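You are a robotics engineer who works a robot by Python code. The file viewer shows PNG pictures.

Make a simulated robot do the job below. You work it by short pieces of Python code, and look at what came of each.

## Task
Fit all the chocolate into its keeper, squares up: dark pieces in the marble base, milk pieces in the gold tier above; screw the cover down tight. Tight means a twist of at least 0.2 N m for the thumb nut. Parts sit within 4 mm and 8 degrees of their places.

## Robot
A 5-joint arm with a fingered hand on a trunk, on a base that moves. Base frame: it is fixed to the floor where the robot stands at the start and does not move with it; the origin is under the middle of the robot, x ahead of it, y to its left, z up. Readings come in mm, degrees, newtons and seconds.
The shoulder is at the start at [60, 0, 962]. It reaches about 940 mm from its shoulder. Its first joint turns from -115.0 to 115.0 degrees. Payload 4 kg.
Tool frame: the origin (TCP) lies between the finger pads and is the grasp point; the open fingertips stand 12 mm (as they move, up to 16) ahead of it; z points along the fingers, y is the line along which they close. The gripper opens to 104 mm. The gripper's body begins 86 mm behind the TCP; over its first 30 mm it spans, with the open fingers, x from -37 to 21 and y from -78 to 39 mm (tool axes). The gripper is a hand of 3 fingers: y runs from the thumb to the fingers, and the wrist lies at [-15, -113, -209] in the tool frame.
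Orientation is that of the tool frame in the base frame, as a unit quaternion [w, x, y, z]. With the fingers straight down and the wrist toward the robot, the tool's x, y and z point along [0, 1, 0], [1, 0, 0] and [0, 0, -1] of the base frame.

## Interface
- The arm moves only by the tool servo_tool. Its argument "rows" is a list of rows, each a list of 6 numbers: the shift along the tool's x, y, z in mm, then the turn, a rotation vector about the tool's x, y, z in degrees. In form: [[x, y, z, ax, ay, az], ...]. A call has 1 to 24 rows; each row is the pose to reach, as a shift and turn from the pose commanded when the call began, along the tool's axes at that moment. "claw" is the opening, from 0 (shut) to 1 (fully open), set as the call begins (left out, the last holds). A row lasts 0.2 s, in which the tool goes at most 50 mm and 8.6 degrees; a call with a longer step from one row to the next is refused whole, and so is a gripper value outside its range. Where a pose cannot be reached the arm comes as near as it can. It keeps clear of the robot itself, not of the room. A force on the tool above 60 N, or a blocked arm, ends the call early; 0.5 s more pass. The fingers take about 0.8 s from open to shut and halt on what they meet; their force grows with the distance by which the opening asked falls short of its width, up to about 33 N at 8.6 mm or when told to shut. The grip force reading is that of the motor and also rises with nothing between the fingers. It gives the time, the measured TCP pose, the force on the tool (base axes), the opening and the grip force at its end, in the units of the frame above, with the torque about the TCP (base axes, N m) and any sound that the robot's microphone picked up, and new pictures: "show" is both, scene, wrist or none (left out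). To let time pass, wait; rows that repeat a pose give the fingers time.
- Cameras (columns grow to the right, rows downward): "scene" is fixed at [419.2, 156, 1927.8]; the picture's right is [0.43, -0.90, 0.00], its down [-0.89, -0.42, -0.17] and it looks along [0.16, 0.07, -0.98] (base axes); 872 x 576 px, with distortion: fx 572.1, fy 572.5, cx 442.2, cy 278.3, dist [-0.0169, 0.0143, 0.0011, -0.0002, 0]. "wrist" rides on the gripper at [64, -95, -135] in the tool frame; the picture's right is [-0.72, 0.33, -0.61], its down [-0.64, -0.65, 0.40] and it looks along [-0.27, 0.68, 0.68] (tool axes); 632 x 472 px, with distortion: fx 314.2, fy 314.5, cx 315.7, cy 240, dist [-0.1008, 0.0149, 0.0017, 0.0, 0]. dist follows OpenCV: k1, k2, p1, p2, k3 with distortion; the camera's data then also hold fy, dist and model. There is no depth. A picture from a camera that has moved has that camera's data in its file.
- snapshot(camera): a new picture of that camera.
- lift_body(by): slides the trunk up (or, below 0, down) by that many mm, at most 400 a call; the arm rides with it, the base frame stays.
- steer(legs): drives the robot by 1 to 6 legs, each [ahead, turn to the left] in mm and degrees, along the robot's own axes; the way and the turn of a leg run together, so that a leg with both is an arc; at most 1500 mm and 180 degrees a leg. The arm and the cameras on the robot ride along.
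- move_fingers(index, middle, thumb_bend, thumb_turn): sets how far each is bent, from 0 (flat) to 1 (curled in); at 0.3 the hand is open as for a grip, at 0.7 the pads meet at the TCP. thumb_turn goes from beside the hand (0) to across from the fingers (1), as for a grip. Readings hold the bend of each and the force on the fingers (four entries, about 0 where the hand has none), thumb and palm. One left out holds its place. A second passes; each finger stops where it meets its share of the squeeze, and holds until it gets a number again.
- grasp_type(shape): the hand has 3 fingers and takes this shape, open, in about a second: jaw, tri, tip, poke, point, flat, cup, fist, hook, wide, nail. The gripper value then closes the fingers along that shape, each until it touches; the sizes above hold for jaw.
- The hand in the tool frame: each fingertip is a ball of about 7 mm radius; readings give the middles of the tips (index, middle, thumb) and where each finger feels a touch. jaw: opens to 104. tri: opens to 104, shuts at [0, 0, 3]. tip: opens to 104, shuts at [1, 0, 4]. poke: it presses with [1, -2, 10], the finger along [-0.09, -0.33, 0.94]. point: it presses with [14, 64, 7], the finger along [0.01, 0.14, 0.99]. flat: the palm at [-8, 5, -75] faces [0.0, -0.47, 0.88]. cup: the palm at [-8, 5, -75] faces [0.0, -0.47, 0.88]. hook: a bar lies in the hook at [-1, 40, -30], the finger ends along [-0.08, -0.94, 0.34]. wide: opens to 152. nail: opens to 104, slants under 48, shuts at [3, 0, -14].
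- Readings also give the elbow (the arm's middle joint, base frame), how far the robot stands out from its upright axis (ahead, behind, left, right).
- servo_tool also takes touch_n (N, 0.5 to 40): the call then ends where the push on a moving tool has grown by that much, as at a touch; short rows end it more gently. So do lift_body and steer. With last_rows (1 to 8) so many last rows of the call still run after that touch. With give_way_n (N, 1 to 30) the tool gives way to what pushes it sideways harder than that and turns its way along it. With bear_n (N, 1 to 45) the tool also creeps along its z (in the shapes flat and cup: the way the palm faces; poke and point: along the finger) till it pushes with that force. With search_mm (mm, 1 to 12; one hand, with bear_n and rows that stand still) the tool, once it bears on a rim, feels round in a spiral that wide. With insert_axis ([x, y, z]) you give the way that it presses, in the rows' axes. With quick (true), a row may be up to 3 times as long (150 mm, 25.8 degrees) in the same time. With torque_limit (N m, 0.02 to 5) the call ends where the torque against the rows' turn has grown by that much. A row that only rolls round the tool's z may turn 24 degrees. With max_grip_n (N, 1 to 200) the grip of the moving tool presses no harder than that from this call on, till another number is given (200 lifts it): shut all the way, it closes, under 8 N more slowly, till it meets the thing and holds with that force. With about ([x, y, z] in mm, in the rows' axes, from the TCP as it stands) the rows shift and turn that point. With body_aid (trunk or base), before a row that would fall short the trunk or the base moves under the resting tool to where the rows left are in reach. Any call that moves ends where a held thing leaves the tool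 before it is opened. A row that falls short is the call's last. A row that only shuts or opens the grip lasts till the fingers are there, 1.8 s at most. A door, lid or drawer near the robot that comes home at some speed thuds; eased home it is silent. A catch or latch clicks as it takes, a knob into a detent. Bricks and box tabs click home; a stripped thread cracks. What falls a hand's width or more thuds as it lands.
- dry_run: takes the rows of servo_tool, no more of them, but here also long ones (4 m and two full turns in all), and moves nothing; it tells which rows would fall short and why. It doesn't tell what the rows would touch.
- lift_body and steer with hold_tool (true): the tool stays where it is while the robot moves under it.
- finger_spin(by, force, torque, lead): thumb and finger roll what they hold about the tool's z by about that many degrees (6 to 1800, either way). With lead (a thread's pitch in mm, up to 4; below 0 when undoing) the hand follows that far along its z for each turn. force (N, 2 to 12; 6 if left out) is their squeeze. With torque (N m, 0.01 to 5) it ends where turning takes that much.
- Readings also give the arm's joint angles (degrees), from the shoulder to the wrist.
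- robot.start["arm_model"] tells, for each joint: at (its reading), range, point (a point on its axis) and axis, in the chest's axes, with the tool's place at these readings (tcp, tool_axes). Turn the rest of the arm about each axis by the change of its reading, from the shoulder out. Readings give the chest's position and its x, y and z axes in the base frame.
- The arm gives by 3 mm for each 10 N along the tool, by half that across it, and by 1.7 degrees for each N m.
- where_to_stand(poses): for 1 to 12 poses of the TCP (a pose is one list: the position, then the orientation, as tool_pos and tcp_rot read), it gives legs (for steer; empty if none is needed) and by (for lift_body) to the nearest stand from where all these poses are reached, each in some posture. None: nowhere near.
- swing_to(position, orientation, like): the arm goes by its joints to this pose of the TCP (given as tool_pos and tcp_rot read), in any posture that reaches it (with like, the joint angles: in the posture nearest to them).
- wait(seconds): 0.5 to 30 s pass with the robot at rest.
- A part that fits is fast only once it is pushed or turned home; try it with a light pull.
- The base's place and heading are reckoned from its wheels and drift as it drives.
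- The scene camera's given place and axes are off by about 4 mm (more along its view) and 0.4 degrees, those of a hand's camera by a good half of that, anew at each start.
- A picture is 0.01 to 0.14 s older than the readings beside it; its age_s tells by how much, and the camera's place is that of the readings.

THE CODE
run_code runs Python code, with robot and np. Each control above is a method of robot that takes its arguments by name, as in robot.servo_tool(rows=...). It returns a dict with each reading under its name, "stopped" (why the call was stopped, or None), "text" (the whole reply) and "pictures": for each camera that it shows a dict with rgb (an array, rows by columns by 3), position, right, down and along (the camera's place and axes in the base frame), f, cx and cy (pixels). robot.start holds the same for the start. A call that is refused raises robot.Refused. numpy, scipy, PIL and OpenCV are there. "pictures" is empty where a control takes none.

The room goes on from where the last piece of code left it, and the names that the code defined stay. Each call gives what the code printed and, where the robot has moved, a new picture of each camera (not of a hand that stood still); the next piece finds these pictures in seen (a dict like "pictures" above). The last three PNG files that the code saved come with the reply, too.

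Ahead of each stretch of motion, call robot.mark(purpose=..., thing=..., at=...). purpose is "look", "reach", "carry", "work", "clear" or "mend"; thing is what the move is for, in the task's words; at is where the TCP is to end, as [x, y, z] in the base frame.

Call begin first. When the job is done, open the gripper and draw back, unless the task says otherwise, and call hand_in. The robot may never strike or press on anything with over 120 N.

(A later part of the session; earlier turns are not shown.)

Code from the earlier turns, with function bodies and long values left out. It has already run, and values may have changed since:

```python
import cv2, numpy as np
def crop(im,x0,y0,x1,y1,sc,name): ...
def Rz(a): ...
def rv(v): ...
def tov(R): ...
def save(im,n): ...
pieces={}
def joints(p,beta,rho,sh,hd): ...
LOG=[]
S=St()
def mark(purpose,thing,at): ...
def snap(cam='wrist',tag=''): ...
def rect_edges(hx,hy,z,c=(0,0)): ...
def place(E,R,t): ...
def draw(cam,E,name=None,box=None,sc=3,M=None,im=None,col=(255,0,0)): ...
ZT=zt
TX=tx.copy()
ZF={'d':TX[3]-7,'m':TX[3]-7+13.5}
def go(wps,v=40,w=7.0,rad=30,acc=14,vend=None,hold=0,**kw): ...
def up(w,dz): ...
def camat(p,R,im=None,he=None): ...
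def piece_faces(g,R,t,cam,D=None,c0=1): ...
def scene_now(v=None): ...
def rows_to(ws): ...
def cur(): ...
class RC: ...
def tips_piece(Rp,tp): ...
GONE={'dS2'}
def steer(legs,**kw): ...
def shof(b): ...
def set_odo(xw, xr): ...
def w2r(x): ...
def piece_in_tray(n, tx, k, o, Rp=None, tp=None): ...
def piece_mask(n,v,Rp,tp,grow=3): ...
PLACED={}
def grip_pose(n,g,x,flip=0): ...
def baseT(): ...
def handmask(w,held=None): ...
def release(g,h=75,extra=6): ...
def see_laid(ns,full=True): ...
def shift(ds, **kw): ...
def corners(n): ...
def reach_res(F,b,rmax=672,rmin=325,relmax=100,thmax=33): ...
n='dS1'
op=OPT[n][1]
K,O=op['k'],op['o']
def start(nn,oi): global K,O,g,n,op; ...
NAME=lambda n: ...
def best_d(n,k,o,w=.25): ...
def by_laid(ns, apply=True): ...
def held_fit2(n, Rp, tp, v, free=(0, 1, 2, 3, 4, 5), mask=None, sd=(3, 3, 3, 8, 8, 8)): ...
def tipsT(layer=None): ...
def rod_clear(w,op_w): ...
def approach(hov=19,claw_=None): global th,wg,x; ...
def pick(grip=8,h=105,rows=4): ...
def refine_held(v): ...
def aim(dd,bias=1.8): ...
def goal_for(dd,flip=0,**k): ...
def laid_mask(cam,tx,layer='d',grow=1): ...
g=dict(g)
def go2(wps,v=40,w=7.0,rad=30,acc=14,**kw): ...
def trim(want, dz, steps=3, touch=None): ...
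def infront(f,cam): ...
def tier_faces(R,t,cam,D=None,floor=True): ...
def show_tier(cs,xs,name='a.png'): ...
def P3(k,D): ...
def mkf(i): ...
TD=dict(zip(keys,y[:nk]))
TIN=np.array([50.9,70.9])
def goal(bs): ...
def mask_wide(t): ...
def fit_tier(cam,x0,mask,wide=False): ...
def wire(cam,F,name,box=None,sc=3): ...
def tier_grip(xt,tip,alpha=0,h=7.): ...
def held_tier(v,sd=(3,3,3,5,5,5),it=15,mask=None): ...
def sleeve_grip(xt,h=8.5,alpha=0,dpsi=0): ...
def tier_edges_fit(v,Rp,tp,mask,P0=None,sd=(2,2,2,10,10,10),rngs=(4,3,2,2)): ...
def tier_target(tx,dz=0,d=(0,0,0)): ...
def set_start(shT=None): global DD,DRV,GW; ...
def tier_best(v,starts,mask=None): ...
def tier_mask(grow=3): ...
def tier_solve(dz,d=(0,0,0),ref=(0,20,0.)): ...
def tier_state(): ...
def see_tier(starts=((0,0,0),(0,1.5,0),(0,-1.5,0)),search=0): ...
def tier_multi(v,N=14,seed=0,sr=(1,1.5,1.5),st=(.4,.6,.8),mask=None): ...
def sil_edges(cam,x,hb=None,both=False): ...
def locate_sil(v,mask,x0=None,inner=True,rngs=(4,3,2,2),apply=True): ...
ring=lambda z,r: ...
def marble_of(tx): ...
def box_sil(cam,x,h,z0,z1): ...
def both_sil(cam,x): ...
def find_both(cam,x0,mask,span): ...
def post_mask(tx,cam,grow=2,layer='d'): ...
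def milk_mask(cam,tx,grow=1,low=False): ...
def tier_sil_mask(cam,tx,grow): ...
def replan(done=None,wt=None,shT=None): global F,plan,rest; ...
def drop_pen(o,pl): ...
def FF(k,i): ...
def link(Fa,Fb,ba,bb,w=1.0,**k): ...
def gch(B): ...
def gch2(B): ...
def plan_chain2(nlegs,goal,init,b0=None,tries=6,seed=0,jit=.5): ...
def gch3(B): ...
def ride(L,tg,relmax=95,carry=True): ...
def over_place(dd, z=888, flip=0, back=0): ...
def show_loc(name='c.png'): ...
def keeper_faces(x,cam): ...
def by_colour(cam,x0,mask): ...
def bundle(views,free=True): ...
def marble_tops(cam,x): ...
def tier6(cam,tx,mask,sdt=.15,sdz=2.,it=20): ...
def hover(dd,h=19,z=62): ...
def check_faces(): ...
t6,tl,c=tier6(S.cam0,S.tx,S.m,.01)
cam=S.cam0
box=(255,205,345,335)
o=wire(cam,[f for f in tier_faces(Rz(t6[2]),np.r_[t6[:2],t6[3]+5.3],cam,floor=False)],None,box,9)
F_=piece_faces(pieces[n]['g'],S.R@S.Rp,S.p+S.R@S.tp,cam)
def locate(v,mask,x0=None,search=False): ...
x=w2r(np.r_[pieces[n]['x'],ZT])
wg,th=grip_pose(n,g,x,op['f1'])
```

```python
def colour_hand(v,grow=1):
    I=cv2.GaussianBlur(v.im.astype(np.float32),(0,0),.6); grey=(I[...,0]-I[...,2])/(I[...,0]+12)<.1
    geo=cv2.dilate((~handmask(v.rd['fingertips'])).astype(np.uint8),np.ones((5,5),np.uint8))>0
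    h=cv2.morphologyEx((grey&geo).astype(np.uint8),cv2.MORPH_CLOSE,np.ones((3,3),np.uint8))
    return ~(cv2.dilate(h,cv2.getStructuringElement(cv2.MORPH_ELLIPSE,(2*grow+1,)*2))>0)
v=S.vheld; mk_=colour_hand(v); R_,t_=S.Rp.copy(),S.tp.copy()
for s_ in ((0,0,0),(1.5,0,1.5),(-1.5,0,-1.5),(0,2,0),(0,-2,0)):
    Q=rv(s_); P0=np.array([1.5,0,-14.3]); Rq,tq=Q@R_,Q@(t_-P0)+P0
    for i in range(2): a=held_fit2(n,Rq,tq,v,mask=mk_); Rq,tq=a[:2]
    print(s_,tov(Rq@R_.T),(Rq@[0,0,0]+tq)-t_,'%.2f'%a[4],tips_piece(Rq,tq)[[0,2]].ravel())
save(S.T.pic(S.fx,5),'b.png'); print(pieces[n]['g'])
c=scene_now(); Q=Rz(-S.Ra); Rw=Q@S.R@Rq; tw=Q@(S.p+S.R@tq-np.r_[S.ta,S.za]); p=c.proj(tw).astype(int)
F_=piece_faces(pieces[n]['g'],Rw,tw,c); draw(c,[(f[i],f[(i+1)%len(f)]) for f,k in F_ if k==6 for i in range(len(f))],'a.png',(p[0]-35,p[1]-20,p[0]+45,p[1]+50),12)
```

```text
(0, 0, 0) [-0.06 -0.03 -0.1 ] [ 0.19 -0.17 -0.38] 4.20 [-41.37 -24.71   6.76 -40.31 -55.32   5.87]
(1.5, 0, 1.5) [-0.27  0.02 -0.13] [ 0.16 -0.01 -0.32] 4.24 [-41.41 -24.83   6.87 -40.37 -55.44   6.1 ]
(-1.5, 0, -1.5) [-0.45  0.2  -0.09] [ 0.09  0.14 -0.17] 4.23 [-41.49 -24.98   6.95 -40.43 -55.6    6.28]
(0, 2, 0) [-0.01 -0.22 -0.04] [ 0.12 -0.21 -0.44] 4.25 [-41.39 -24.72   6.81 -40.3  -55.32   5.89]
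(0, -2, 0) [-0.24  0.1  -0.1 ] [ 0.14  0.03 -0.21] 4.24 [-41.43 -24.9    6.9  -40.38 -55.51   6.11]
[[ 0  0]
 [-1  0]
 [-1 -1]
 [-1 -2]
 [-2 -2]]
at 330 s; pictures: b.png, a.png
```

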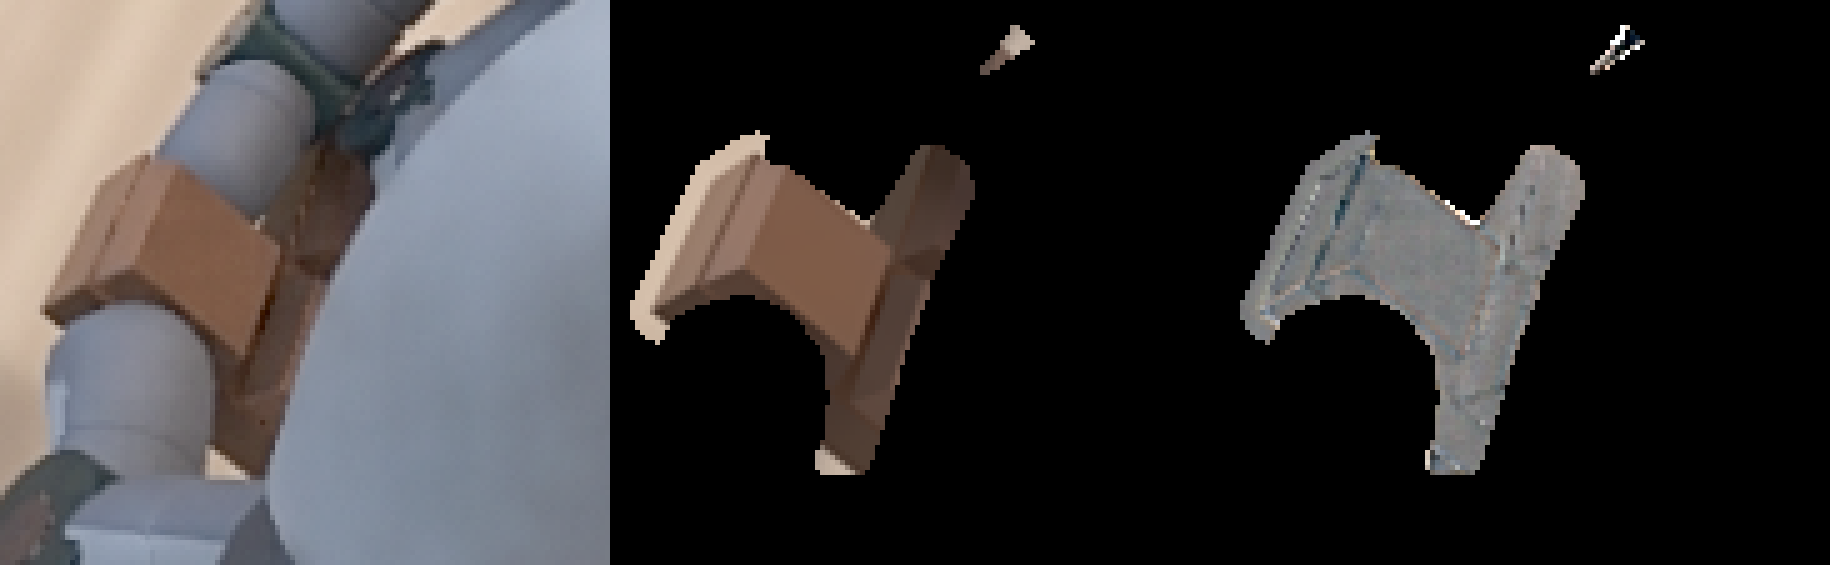

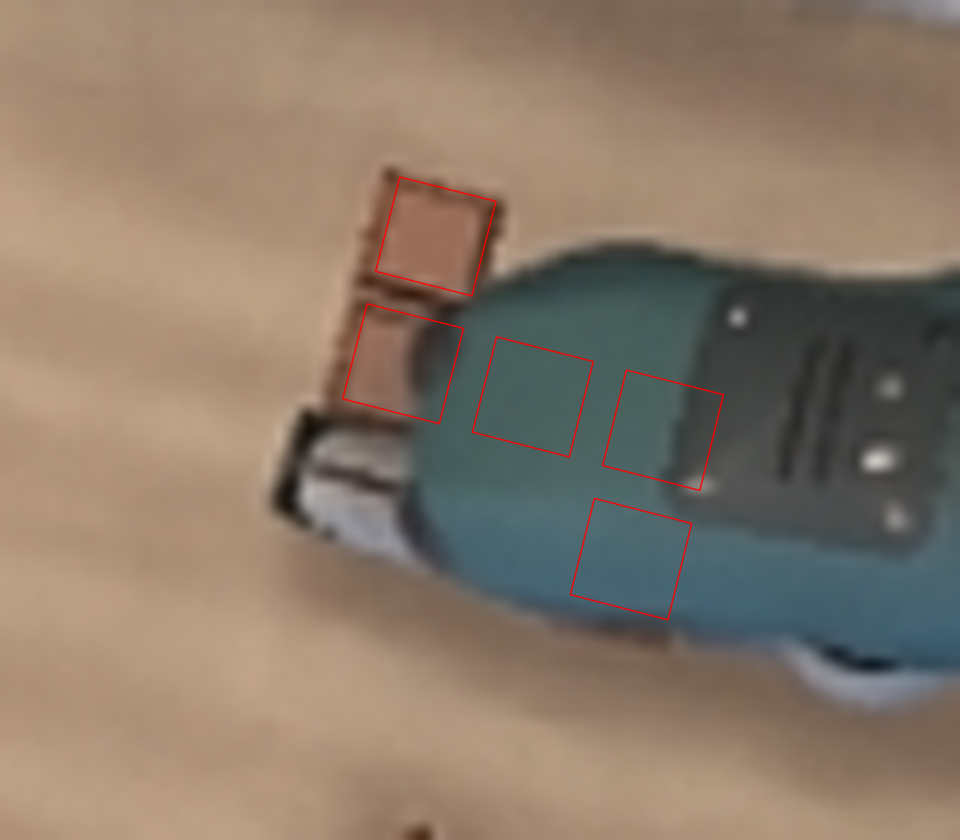

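```python
S.Rp,S.tp=Rq,tq; print(tov(S.R@S.Rp)); dd=best_d(n,K,O); gl,tg=goal_for(dd,relmax=95)
La,Lb=FF('mL',1); Pa,Pb=FF('mP',2)
def gch(B): return np.r_[gl(B[0]),link(La,Lb,B[0],B[1],thmax=28),reach_res(Pa,B[1],relmax=95)]
for nl,init in (([1,2],[[190,0],[-900,-100],[-500,20]]),([1,3],[[190,0],[-300,0],[-600,-90],[-500,0]])):
    A=plan_chain2(nl,gch,init); print([np.round(F_(shof(b)),0) for F_,b in ((La,A[1][0]),(Lb,A[1][1]),(Pa,A[1][1]))])
A1=plan_chain2([1],lambda B:np.r_[gl(B[0]),reach_res(La,B[0],relmax=95,thmax=28)],[[190,0]]); print(La(shof(A1[1][0])),baseT())
```

```text
[-2.84  1.01 12.38]
  best [-0.24  0.17  0.28] {'x-': 1.18, 'post': 1.21, 'mS2': 1.83}
  cost 6.5 [[176.0, 9.0], [-1552.0, -131.0], [12.0, 63.0]] ends [[687.0, -533.0, 13.0], [-62.0, 436.0, -55.0]] sh [[745.0, -520.0], [-28.0, 387.0]] goal {0: -0.3, 6: 0.3} clear 3
[array([-22., 324.,  70.]), array([-22., 672., -24.]), array([  2., 536., -39.])]
  cost 5.5 [[174.0, -0.0], [-306.0, -13.0], [-438.0, -75.0], [-628.0, -2.0]] ends [[687.0, -547.0, 4.0], [60.0, 392.0, -87.0]] sh [[746.0, -543.0], [63.0, 332.0]] goal {0: -0.2} clear 3
[array([-21., 347.,  71.]), array([-21., 568., -23.]), array([  1., 432., -41.])]
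  cost 0.9 [[175.0, 1.0]] ends [[687.0, -545.0, 5.0]] sh [[746.0, -539.0]] goal {0: -0.2} clear 3
(np.float64(-20.91787864331873), np.float64(343.19130518473736), np.float64(70.60675373387531)) [ 512.6  -559.49    4.12]
at 330 s; pictures: none, as the robot has not moved
```

```python
def see_low(laid=(),bias=0,search=0,hm=None,sd=(2,2,.03,.15,.15,.15)):
    v=snap(); S.v=v; cam=camat(S.p,S.R,v.im); mk_=colour_hand(v)
    if not search and S.p[2]<865: mk_=mk_&post_mask(S.tx,cam,layer='m',grow=1) if hm else mk_
    a=held_fit2(n,S.Rp,S.tp,v,sd=sd,mask=mk_); save(S.T.pic(S.fx,4),'b.png'); S.Rp,S.tp=a[:2]
    print('  held',a[2],'%.2f'%a[4],S.r['finger forces'][0::4]); S.m=handmask(S.r['fingertips'])&piece_mask(n,v,S.Rp,S.tp); tx,S.c2=locate(v,S.m,search=search)
    S.est=piece_in_tray(n,tx,K,O); print('  est',S.est[0],'turn',S.est[1],'z %.1f..%.1f'%S.est[2]); S.el=np.zeros(2)
    if laid: by_laid(laid)
    print('  tips',tipsT().ravel()); crop((255*(v.im/255.)**.8).astype(np.uint8),170,190,420,450,4,'a.png')
steer(A1[0]); over_place(dd+[0,2,0],z=886); see_low(search=24); show_loc(); print(baseT())
```

```text
t 331.6 p [711.9, 171.9, 888.1] az 105.6 b 37.7 rho 2.3 oop -0.25 F [1.3, -0.5, 0.4] w 13.8 ff 10.5 stop None base [815.1, -360.9, 20.7] ch [814.9, -360.9, 1042.5]
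  tilt -0.0 [686.19 194.87 886.    40.34   0.38]
t 332.7 p [687.2, 196.7, 886.9] az 107.4 b 40.4 rho 0.5 oop -0.01 F [-0.1, 0.5, 0.1] w 13.4 ff 10.9 stop None base [814.9, -361.0, 20.6] ch [815.7, -361.5, 1041.3]
  held [-0.35 -0.16  0.02  0.04 -0.27 -0.95] 4.35 [10.2, 10.7]
  tier moved [ 1.8  -0.58 -0.07 -0.59] from colour [-0.22 -0.44  0.05  0.18] res 4.69
  est [-0.28  4.66 60.5 ] turn [ 0.03 -0.28  1.11] z 60.3..60.7
  tips [-41.76  19.38  66.84 -40.51 -10.96  66.63]
[ 686.5  -544.88    5.47]
at 333 s; pictures: scene, wrist, b.png, a.png, c.png
```

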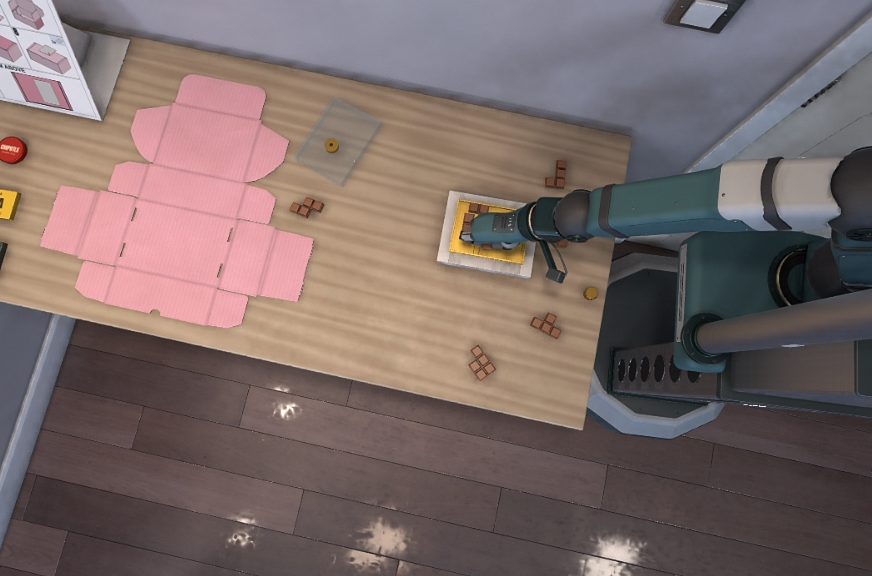

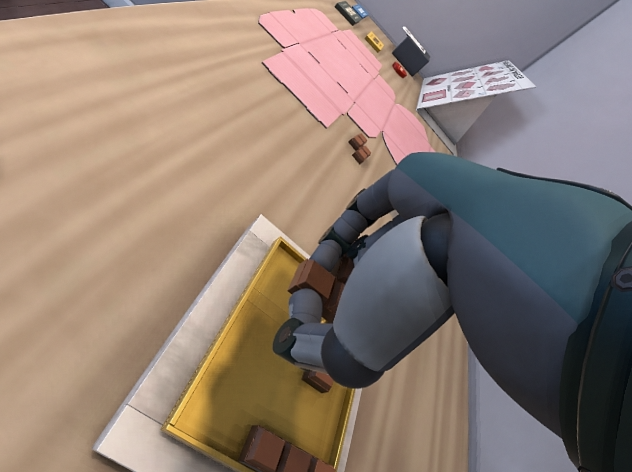

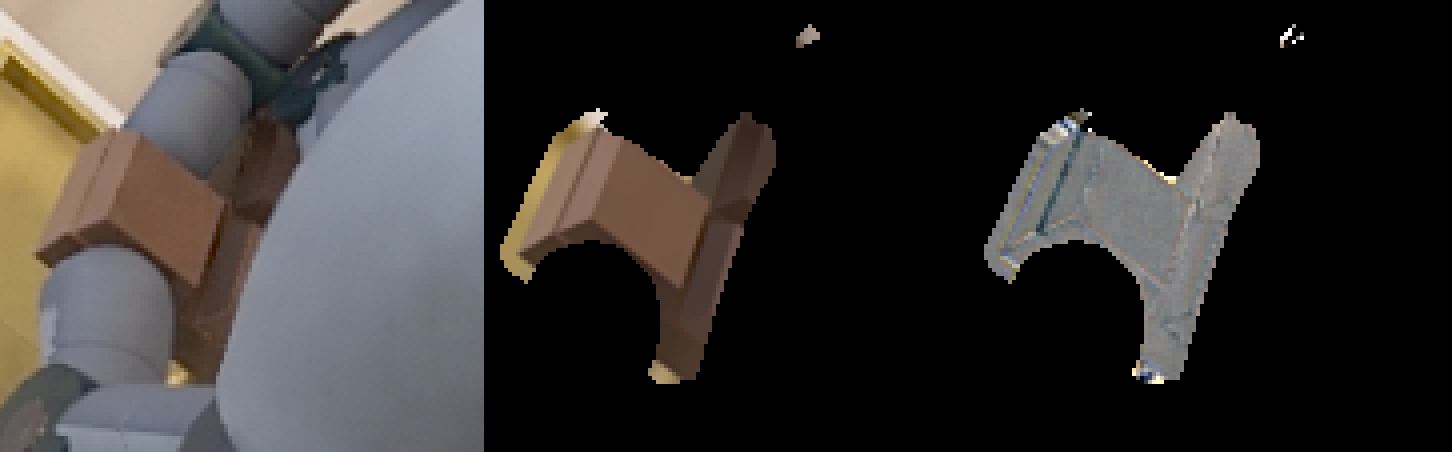

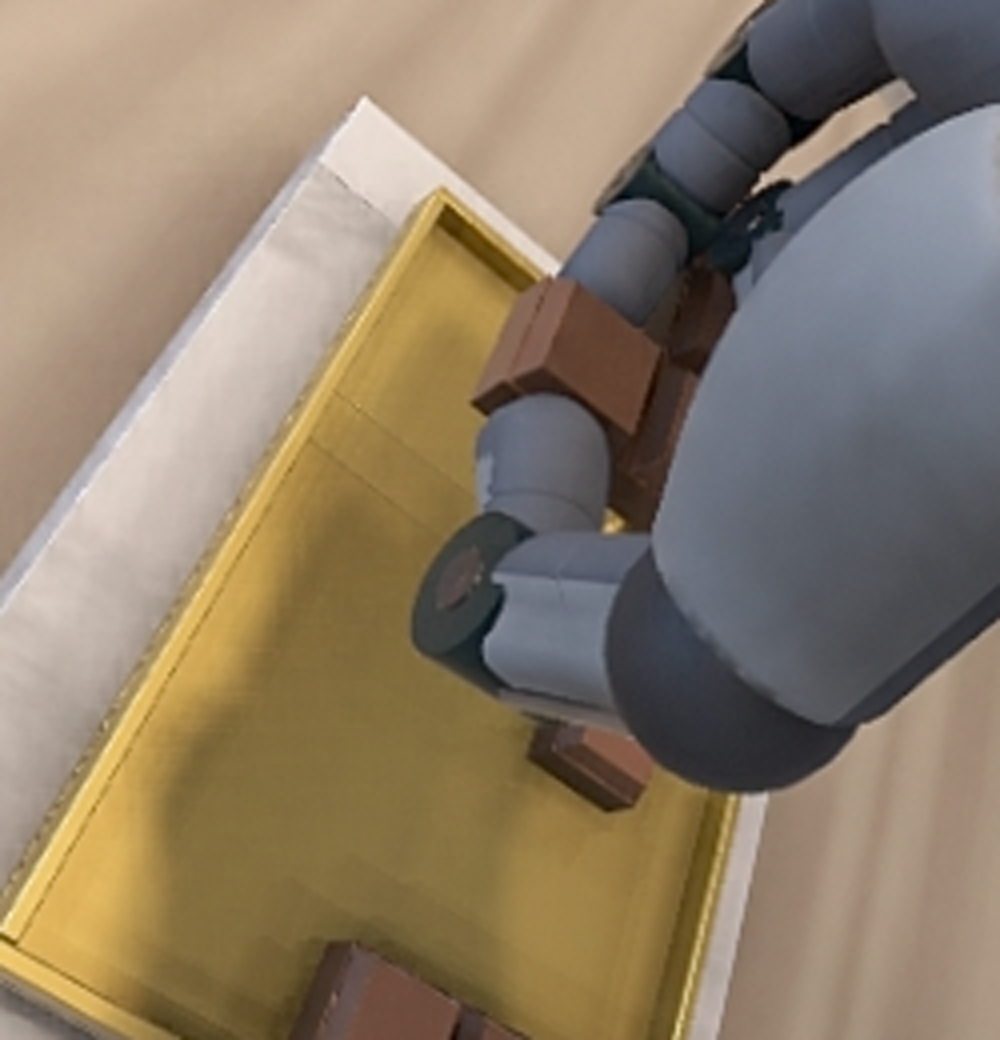

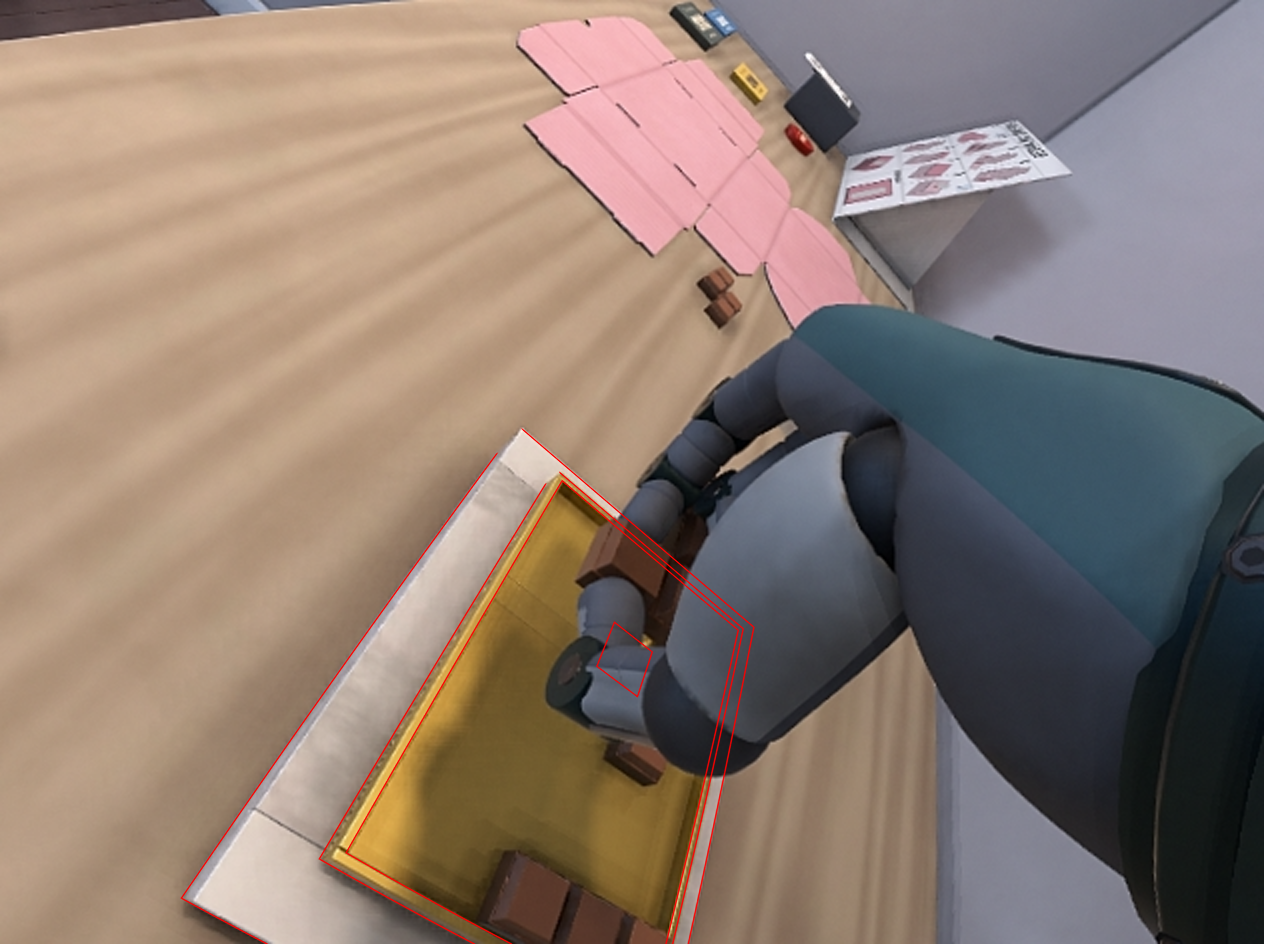

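```python
wp,tilt=aim(dd+[-1.2,2.2,0],0); print(tilt,rod_clear(wp,20)); go([up(wp,45),up(wp,16)],v=22,acc=8,rad=12); see_low(['mI']); show_loc()
```

```text
0.5058115511517486 (np.float64(15.97396531956434), np.float64(25.302418950728757))
t 334.1 p [686.0, 194.3, 841.9] az 107.6 b 40.4 rho 1.2 oop 0.05 F [-0.3, -1.4, 0.0] w 12.6 ff 11.1 stop None base [815.0, -360.9, 20.6] ch [815.8, -361.5, 1041.3]
  held [-0.08  0.01  0.01  0.31  0.46 -0.06] 4.14 [10.0, 10.7]
  tier moved [-0.13  0.11  0.1   0.14] from colour [ 0.18 -0.26 -0.06 -0.26] res 5.58
  est [-1.84  2.48 14.94] turn [-0.31  0.67  0.76] z 14.4..15.4
    mI [0.06 0.03 0.32] sd [0.01 0.01] 3.7; mean [0.06 0.03]
  tips [-43.3   17.41  21.72 -42.28 -12.94  21.53]
at 334 s; pictures: scene, wrist, b.png, a.png, c.png
```

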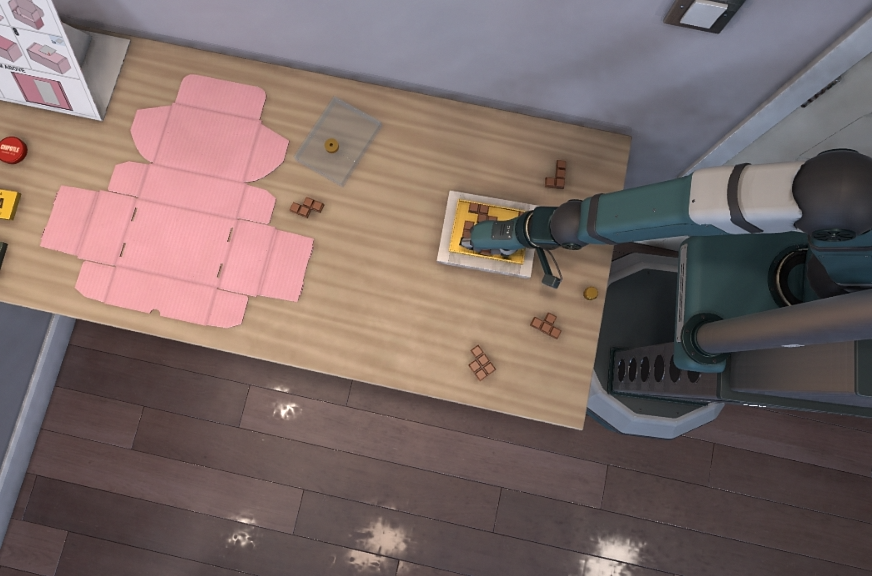

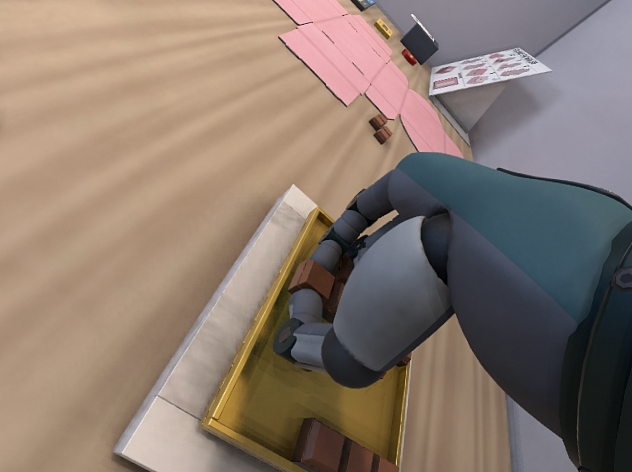

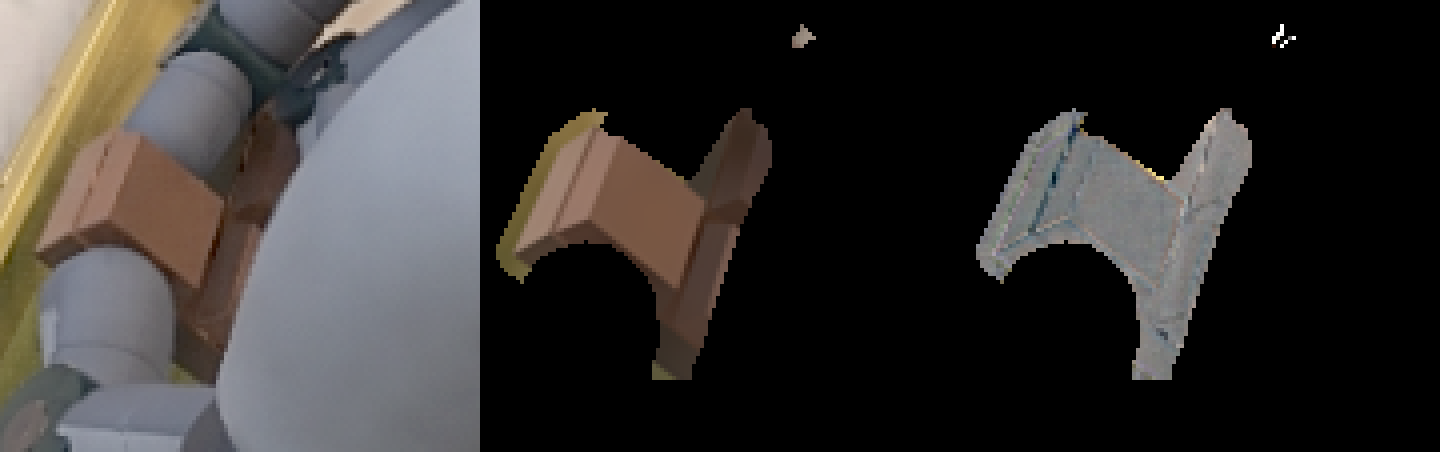

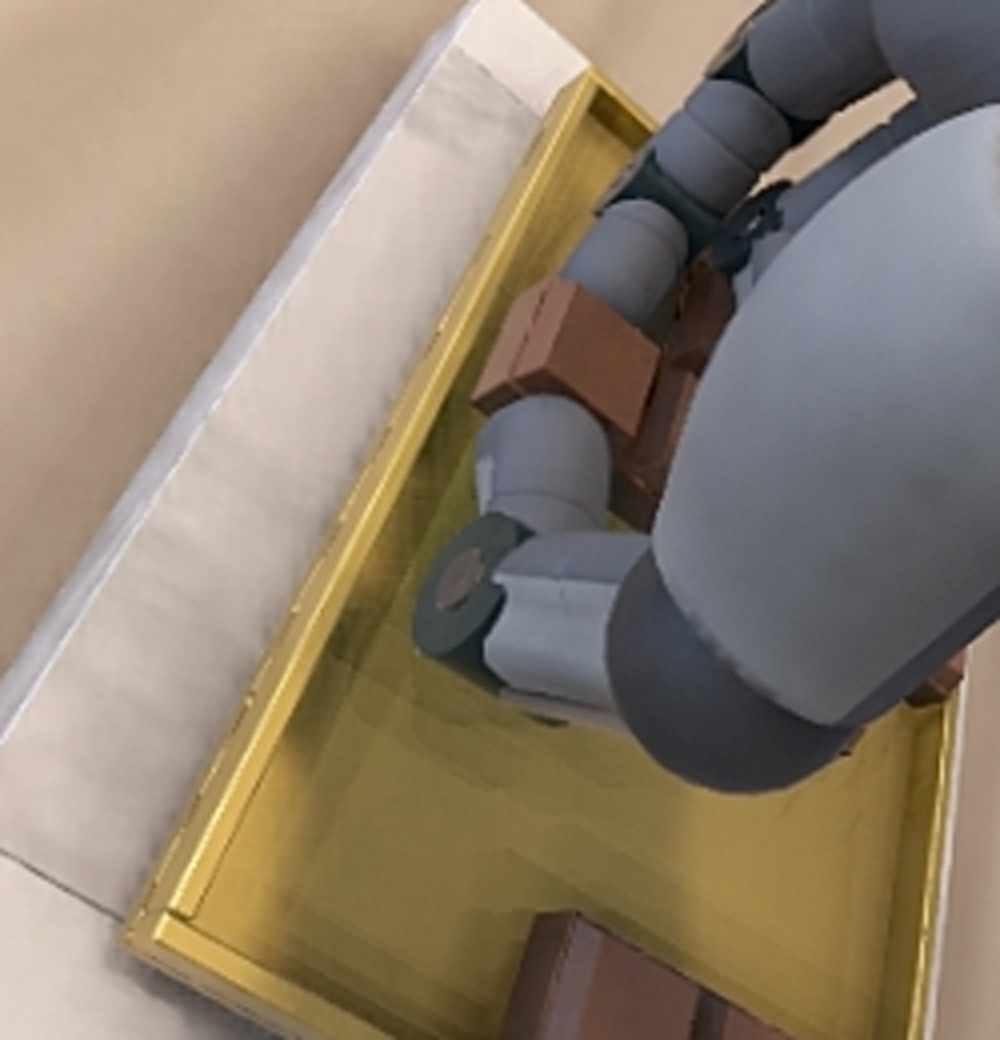

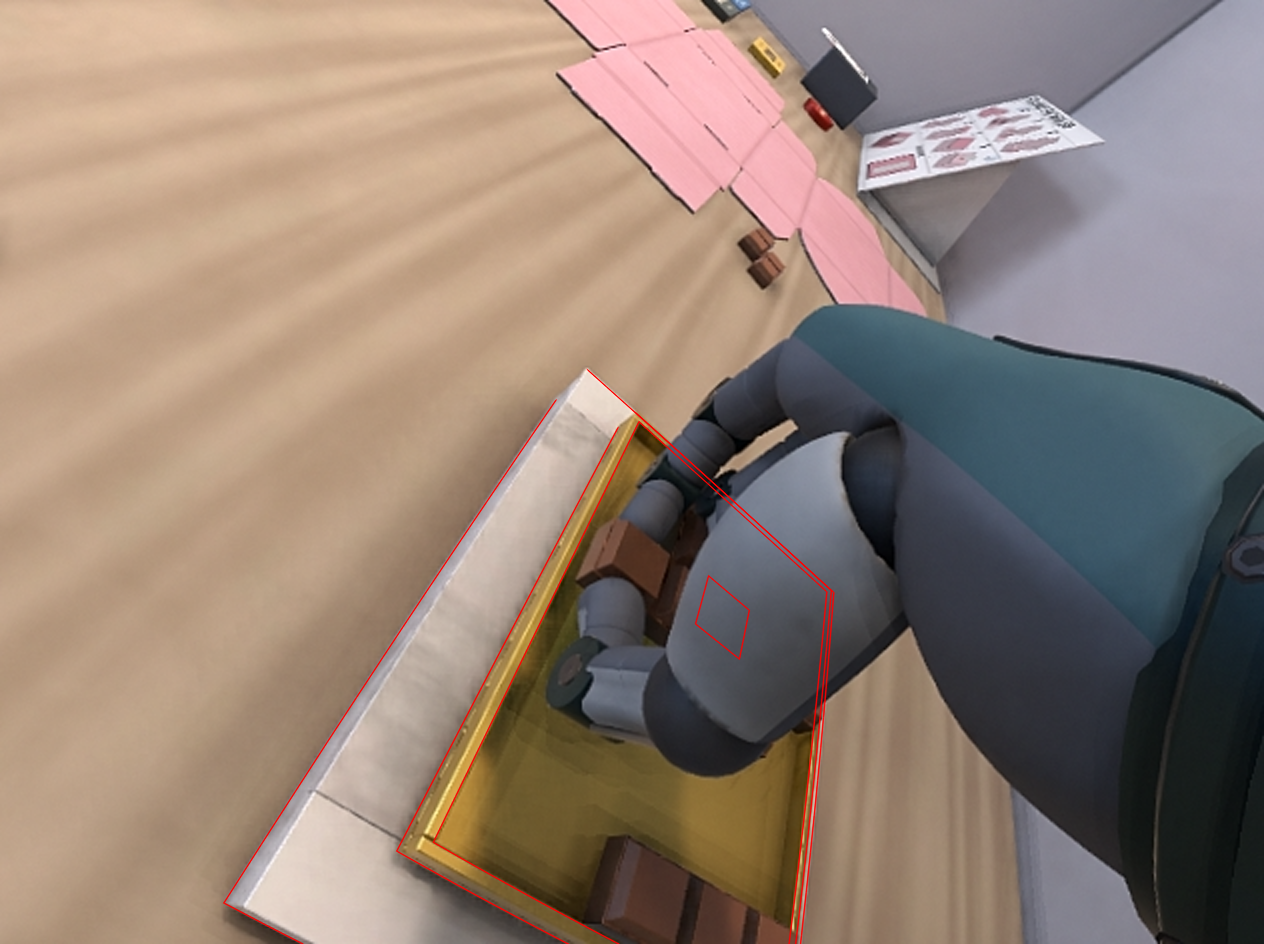

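```python
trim(np.array([-1.0,2.0,.1]),-6.6,steps=3,touch=1.5); see_low(['mI']); print(corners(n).round(1))
```

```text
trimmed [ 0.62 -0.06 -6.56  0.29  0.72] tilt 1.1 [-0.6, -0.8, -0.8] [11.0, 11.3]  t 335.0
  held [-0.24 -0.33 -0.02  0.03  0.23  0.62] 4.83 [11.0, 11.3]
  tier moved [-0.2   0.26 -0.2  -1.36] from colour [ 0.2  -0.13 -0.07 -0.86] res 5.48
  est [-1.17  1.56  7.46] turn [ 0.07  1.36 -0.44] z 6.8..8.1
    mI [-0.01  0.02  0.27] sd [0.01 0.01] 3.5; mean [-0.01  0.02]
  tips [-41.39  16.19  14.4  -42.17 -13.16  14.29]
[[-50.9  -7.7   8.1]
 [-11.9  -8.    7.2]
 [-11.6  32.    7.2]
 [  8.4  31.8   6.8]
 [  8.6  50.9   6.8]
 [-30.5  51.2   7.7]
 [-30.8  11.2   7.7]
 [-50.8  11.3   8.1]]
at 335 s; pictures: scene, wrist, b.png, a.png
```

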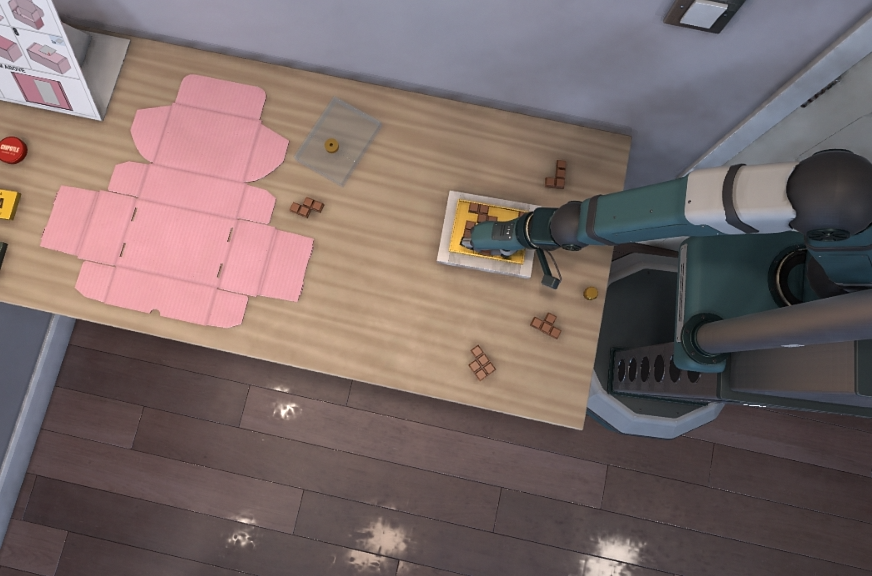

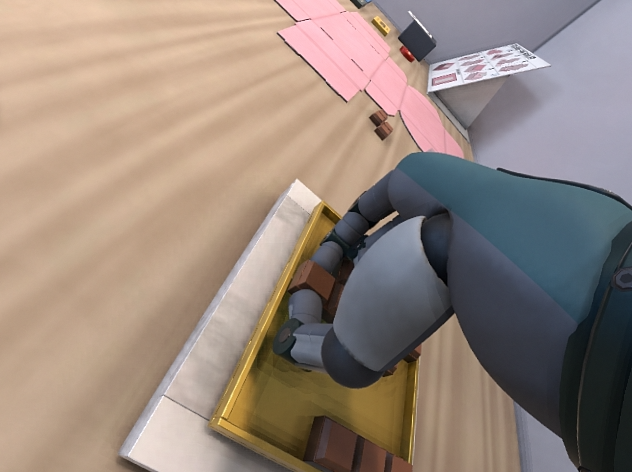

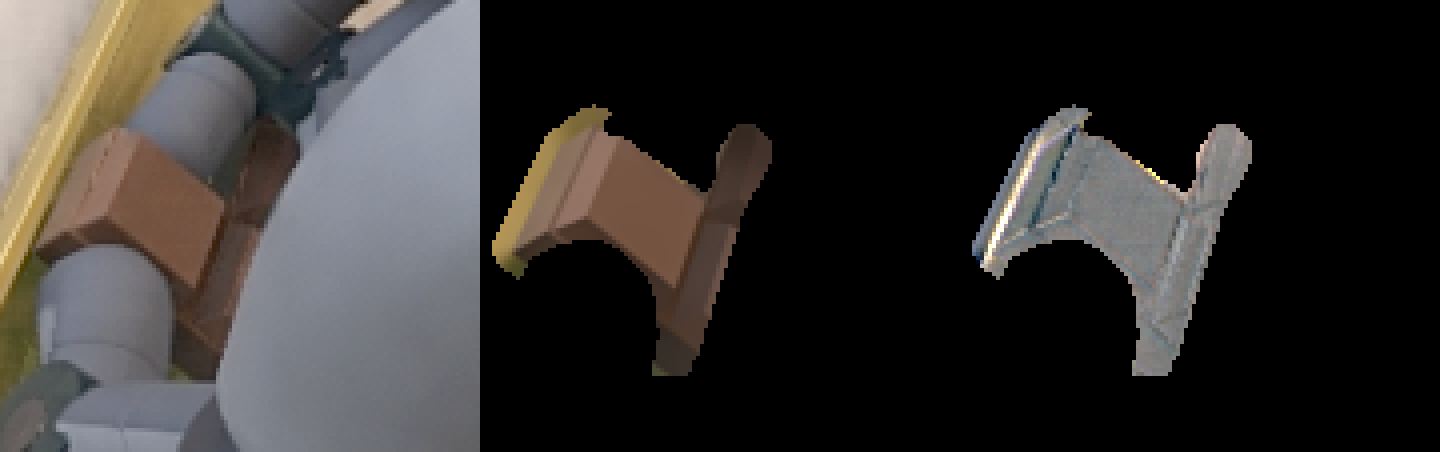

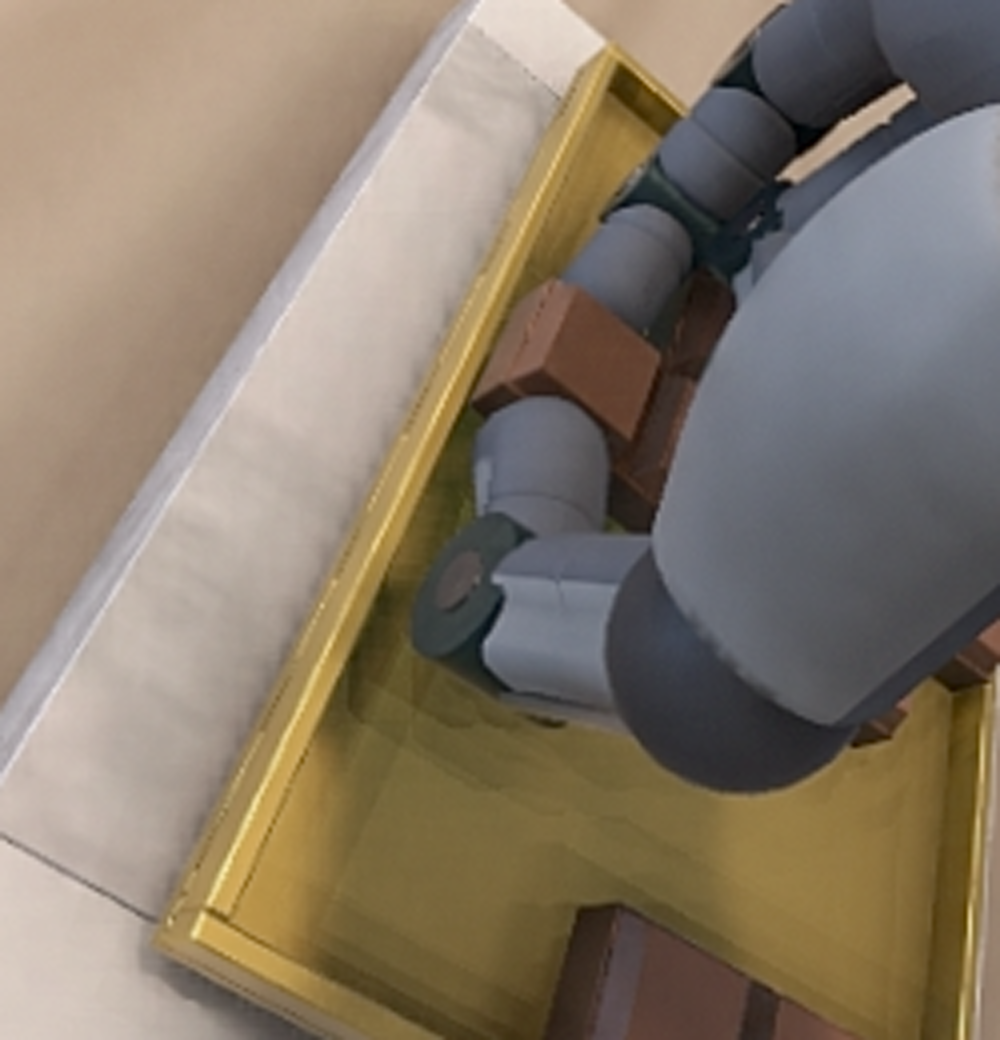

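```python
shift([(.9,-.2,0),(1.25,-.4,-.8),(1.25,-.6,-2.6),(1.2,-.9,-4.6),(1.15,-1.2,-6.2),(1.1,-1.3,-7.2),(1.1,-1.3,-8.0),(1.1,-1.3,-8.8)],touch_n=1.5); print(S.r.get('touch')); see_low(['mI']); print(corners(n).round(1))
```

```text
shifted [-0.8, 0.4, -0.9] [10.9, 11.0] stopped in row 4: the force on t 336.3
[[0.5, 8.2, -11.0], None, [2.3, -11.1, -13.7]]
  held [-0.14 -0.1   0.   -0.06  0.    0.11] 4.75 [10.9, 11.0]
  tier moved [1.28 0.05 0.17 0.19] from colour [ 0.16 -0.3  -0.04 -0.2 ] res 5.55
  est [-0.35  1.26  7.26] turn [ 0.02  1.38 -0.6 ] z 6.6..8.0
    mI [0.05 0.02 0.27] sd [0.01 0.01] 3.6; mean [0.05 0.02]
  tips [-40.69  16.08  14.29 -41.5  -13.27  14.23]
[[-50.2  -8.    8. ]
 [-11.1  -8.4   7. ]
 [-10.7  31.6   7. ]
 [  9.3  31.4   6.6]
 [  9.5  50.5   6.6]
 [-29.6  50.9   7.5]
 [-30.   10.9   7.5]
 [-50.   11.1   8. ]]
at 336 s; pictures: scene, wrist, b.png, a.png
```

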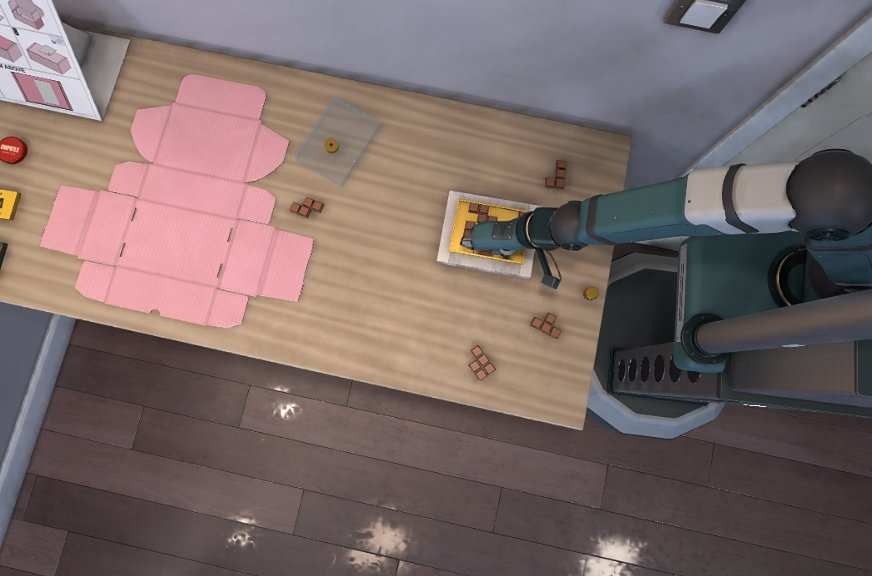

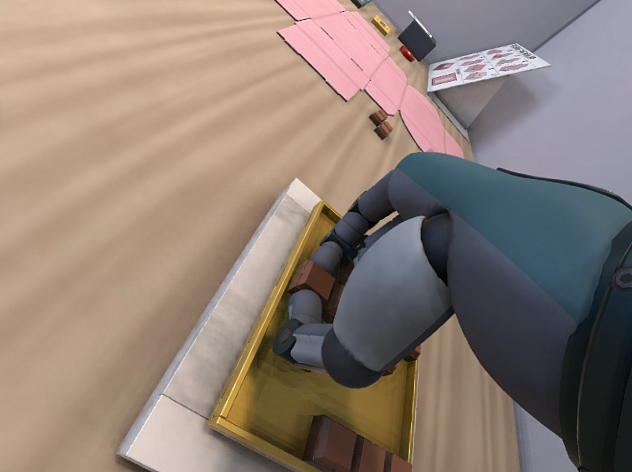

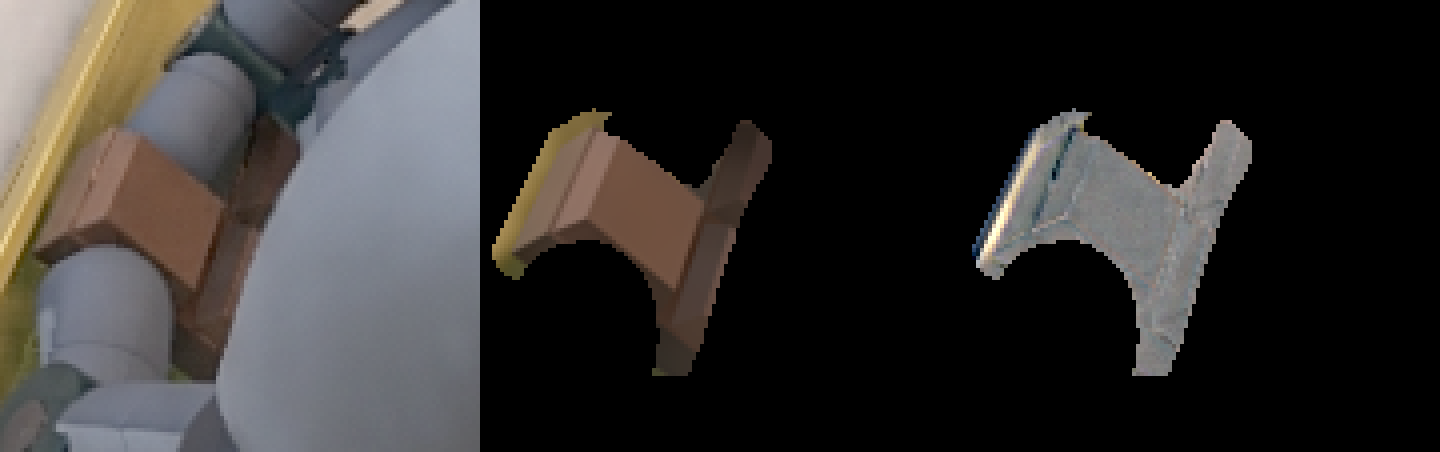

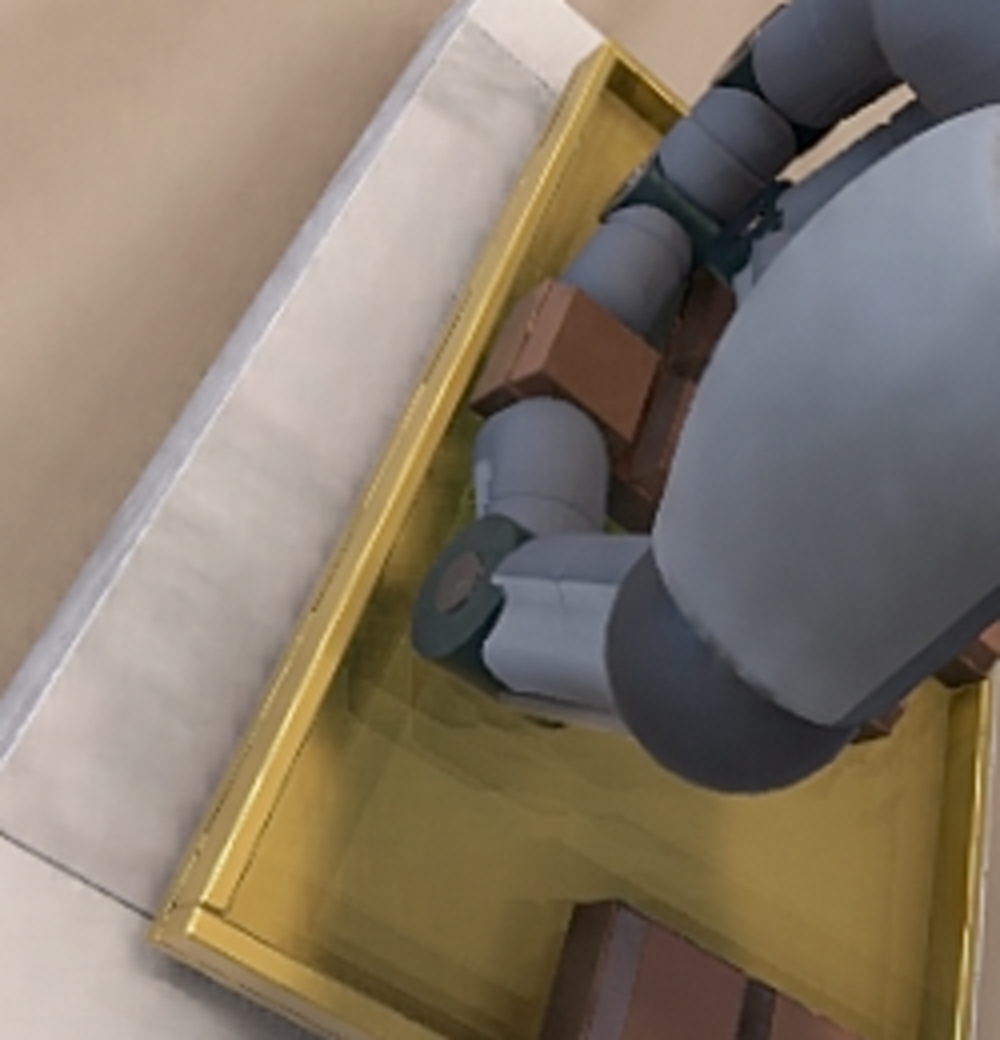

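```python
print([ (t,r['tool_pos'],r['force'],r['joint angles']) for t,r in LOG[-2:]]); print(LOG[-1][1]['text'][-330:])
shift([(.2,0,-.8),(.3,-.1,-1.8),(.3,-.2,-2.8),(.3,-.3,-3.8),(.3,-.3,-4.2)],touch_n=2.0); print(S.r.get('touch'),S.p); see_low(['mI']); print(corners(n).round(1)[[0,2,3]])
```

```text
[('shift', [686.0, 194.6, 833.4], [-0.6, -0.8, -0.8], [-87.0, 31.7, 0.0, 114.7, 0.0, -7.1, 2.0]), ('shift', [688.0, 194.6, 833.5], [-0.8, 0.4, -0.9], [-87.0, 31.7, 0.0, 114.7, 0.0, -7.1, 1.9])]
.9, 20.6]
stands out: [286.0, 286.0, 620.0, 326.0]
chest position: [815.7, -361.5, 1041.3]
chest axes: [[0.9367, 0.3502, 0.0001], [-0.3502, 0.9367, -0.0003], [-0.0002, 0.0003, 1.0]]
stopped in row 4: the force on the tool changed by as much as was asked; the commanded pose now lies on the row's line, as far along as the tool got
  shifted [-1.1, 0.5, 0.6] [11.2, 11.6] stopped in row 3: the force on t 337.4
[[0.6, 7.9, -11.0], None, [3.7, -10.7, -13.7]] [689.2 194.7 833. ]
  held [ 0.1  -0.2  -0.    0.35 -0.2  -0.86] 4.89 [11.2, 11.6]
  tier moved [0.66 0.12 0.15 0.78] from colour [ 0.12 -0.23  0.02 -0.27] res 5.54
  est [-0.13  1.27  5.75] turn [-0.29  1.36 -0.01] z 4.9..6.6
    mI [ 0.02 -0.04  0.19] sd [0.01 0.01] 3.5; mean [ 0.02 -0.04]
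  tips [-40.06  16.    13.02 -41.   -13.34  12.94]
[[-49.7  -8.3   6.6]
 [-10.6  31.7   5.5]
 [  9.4  31.7   5. ]]
at 337 s; pictures: scene, wrist, b.png, a.png
```

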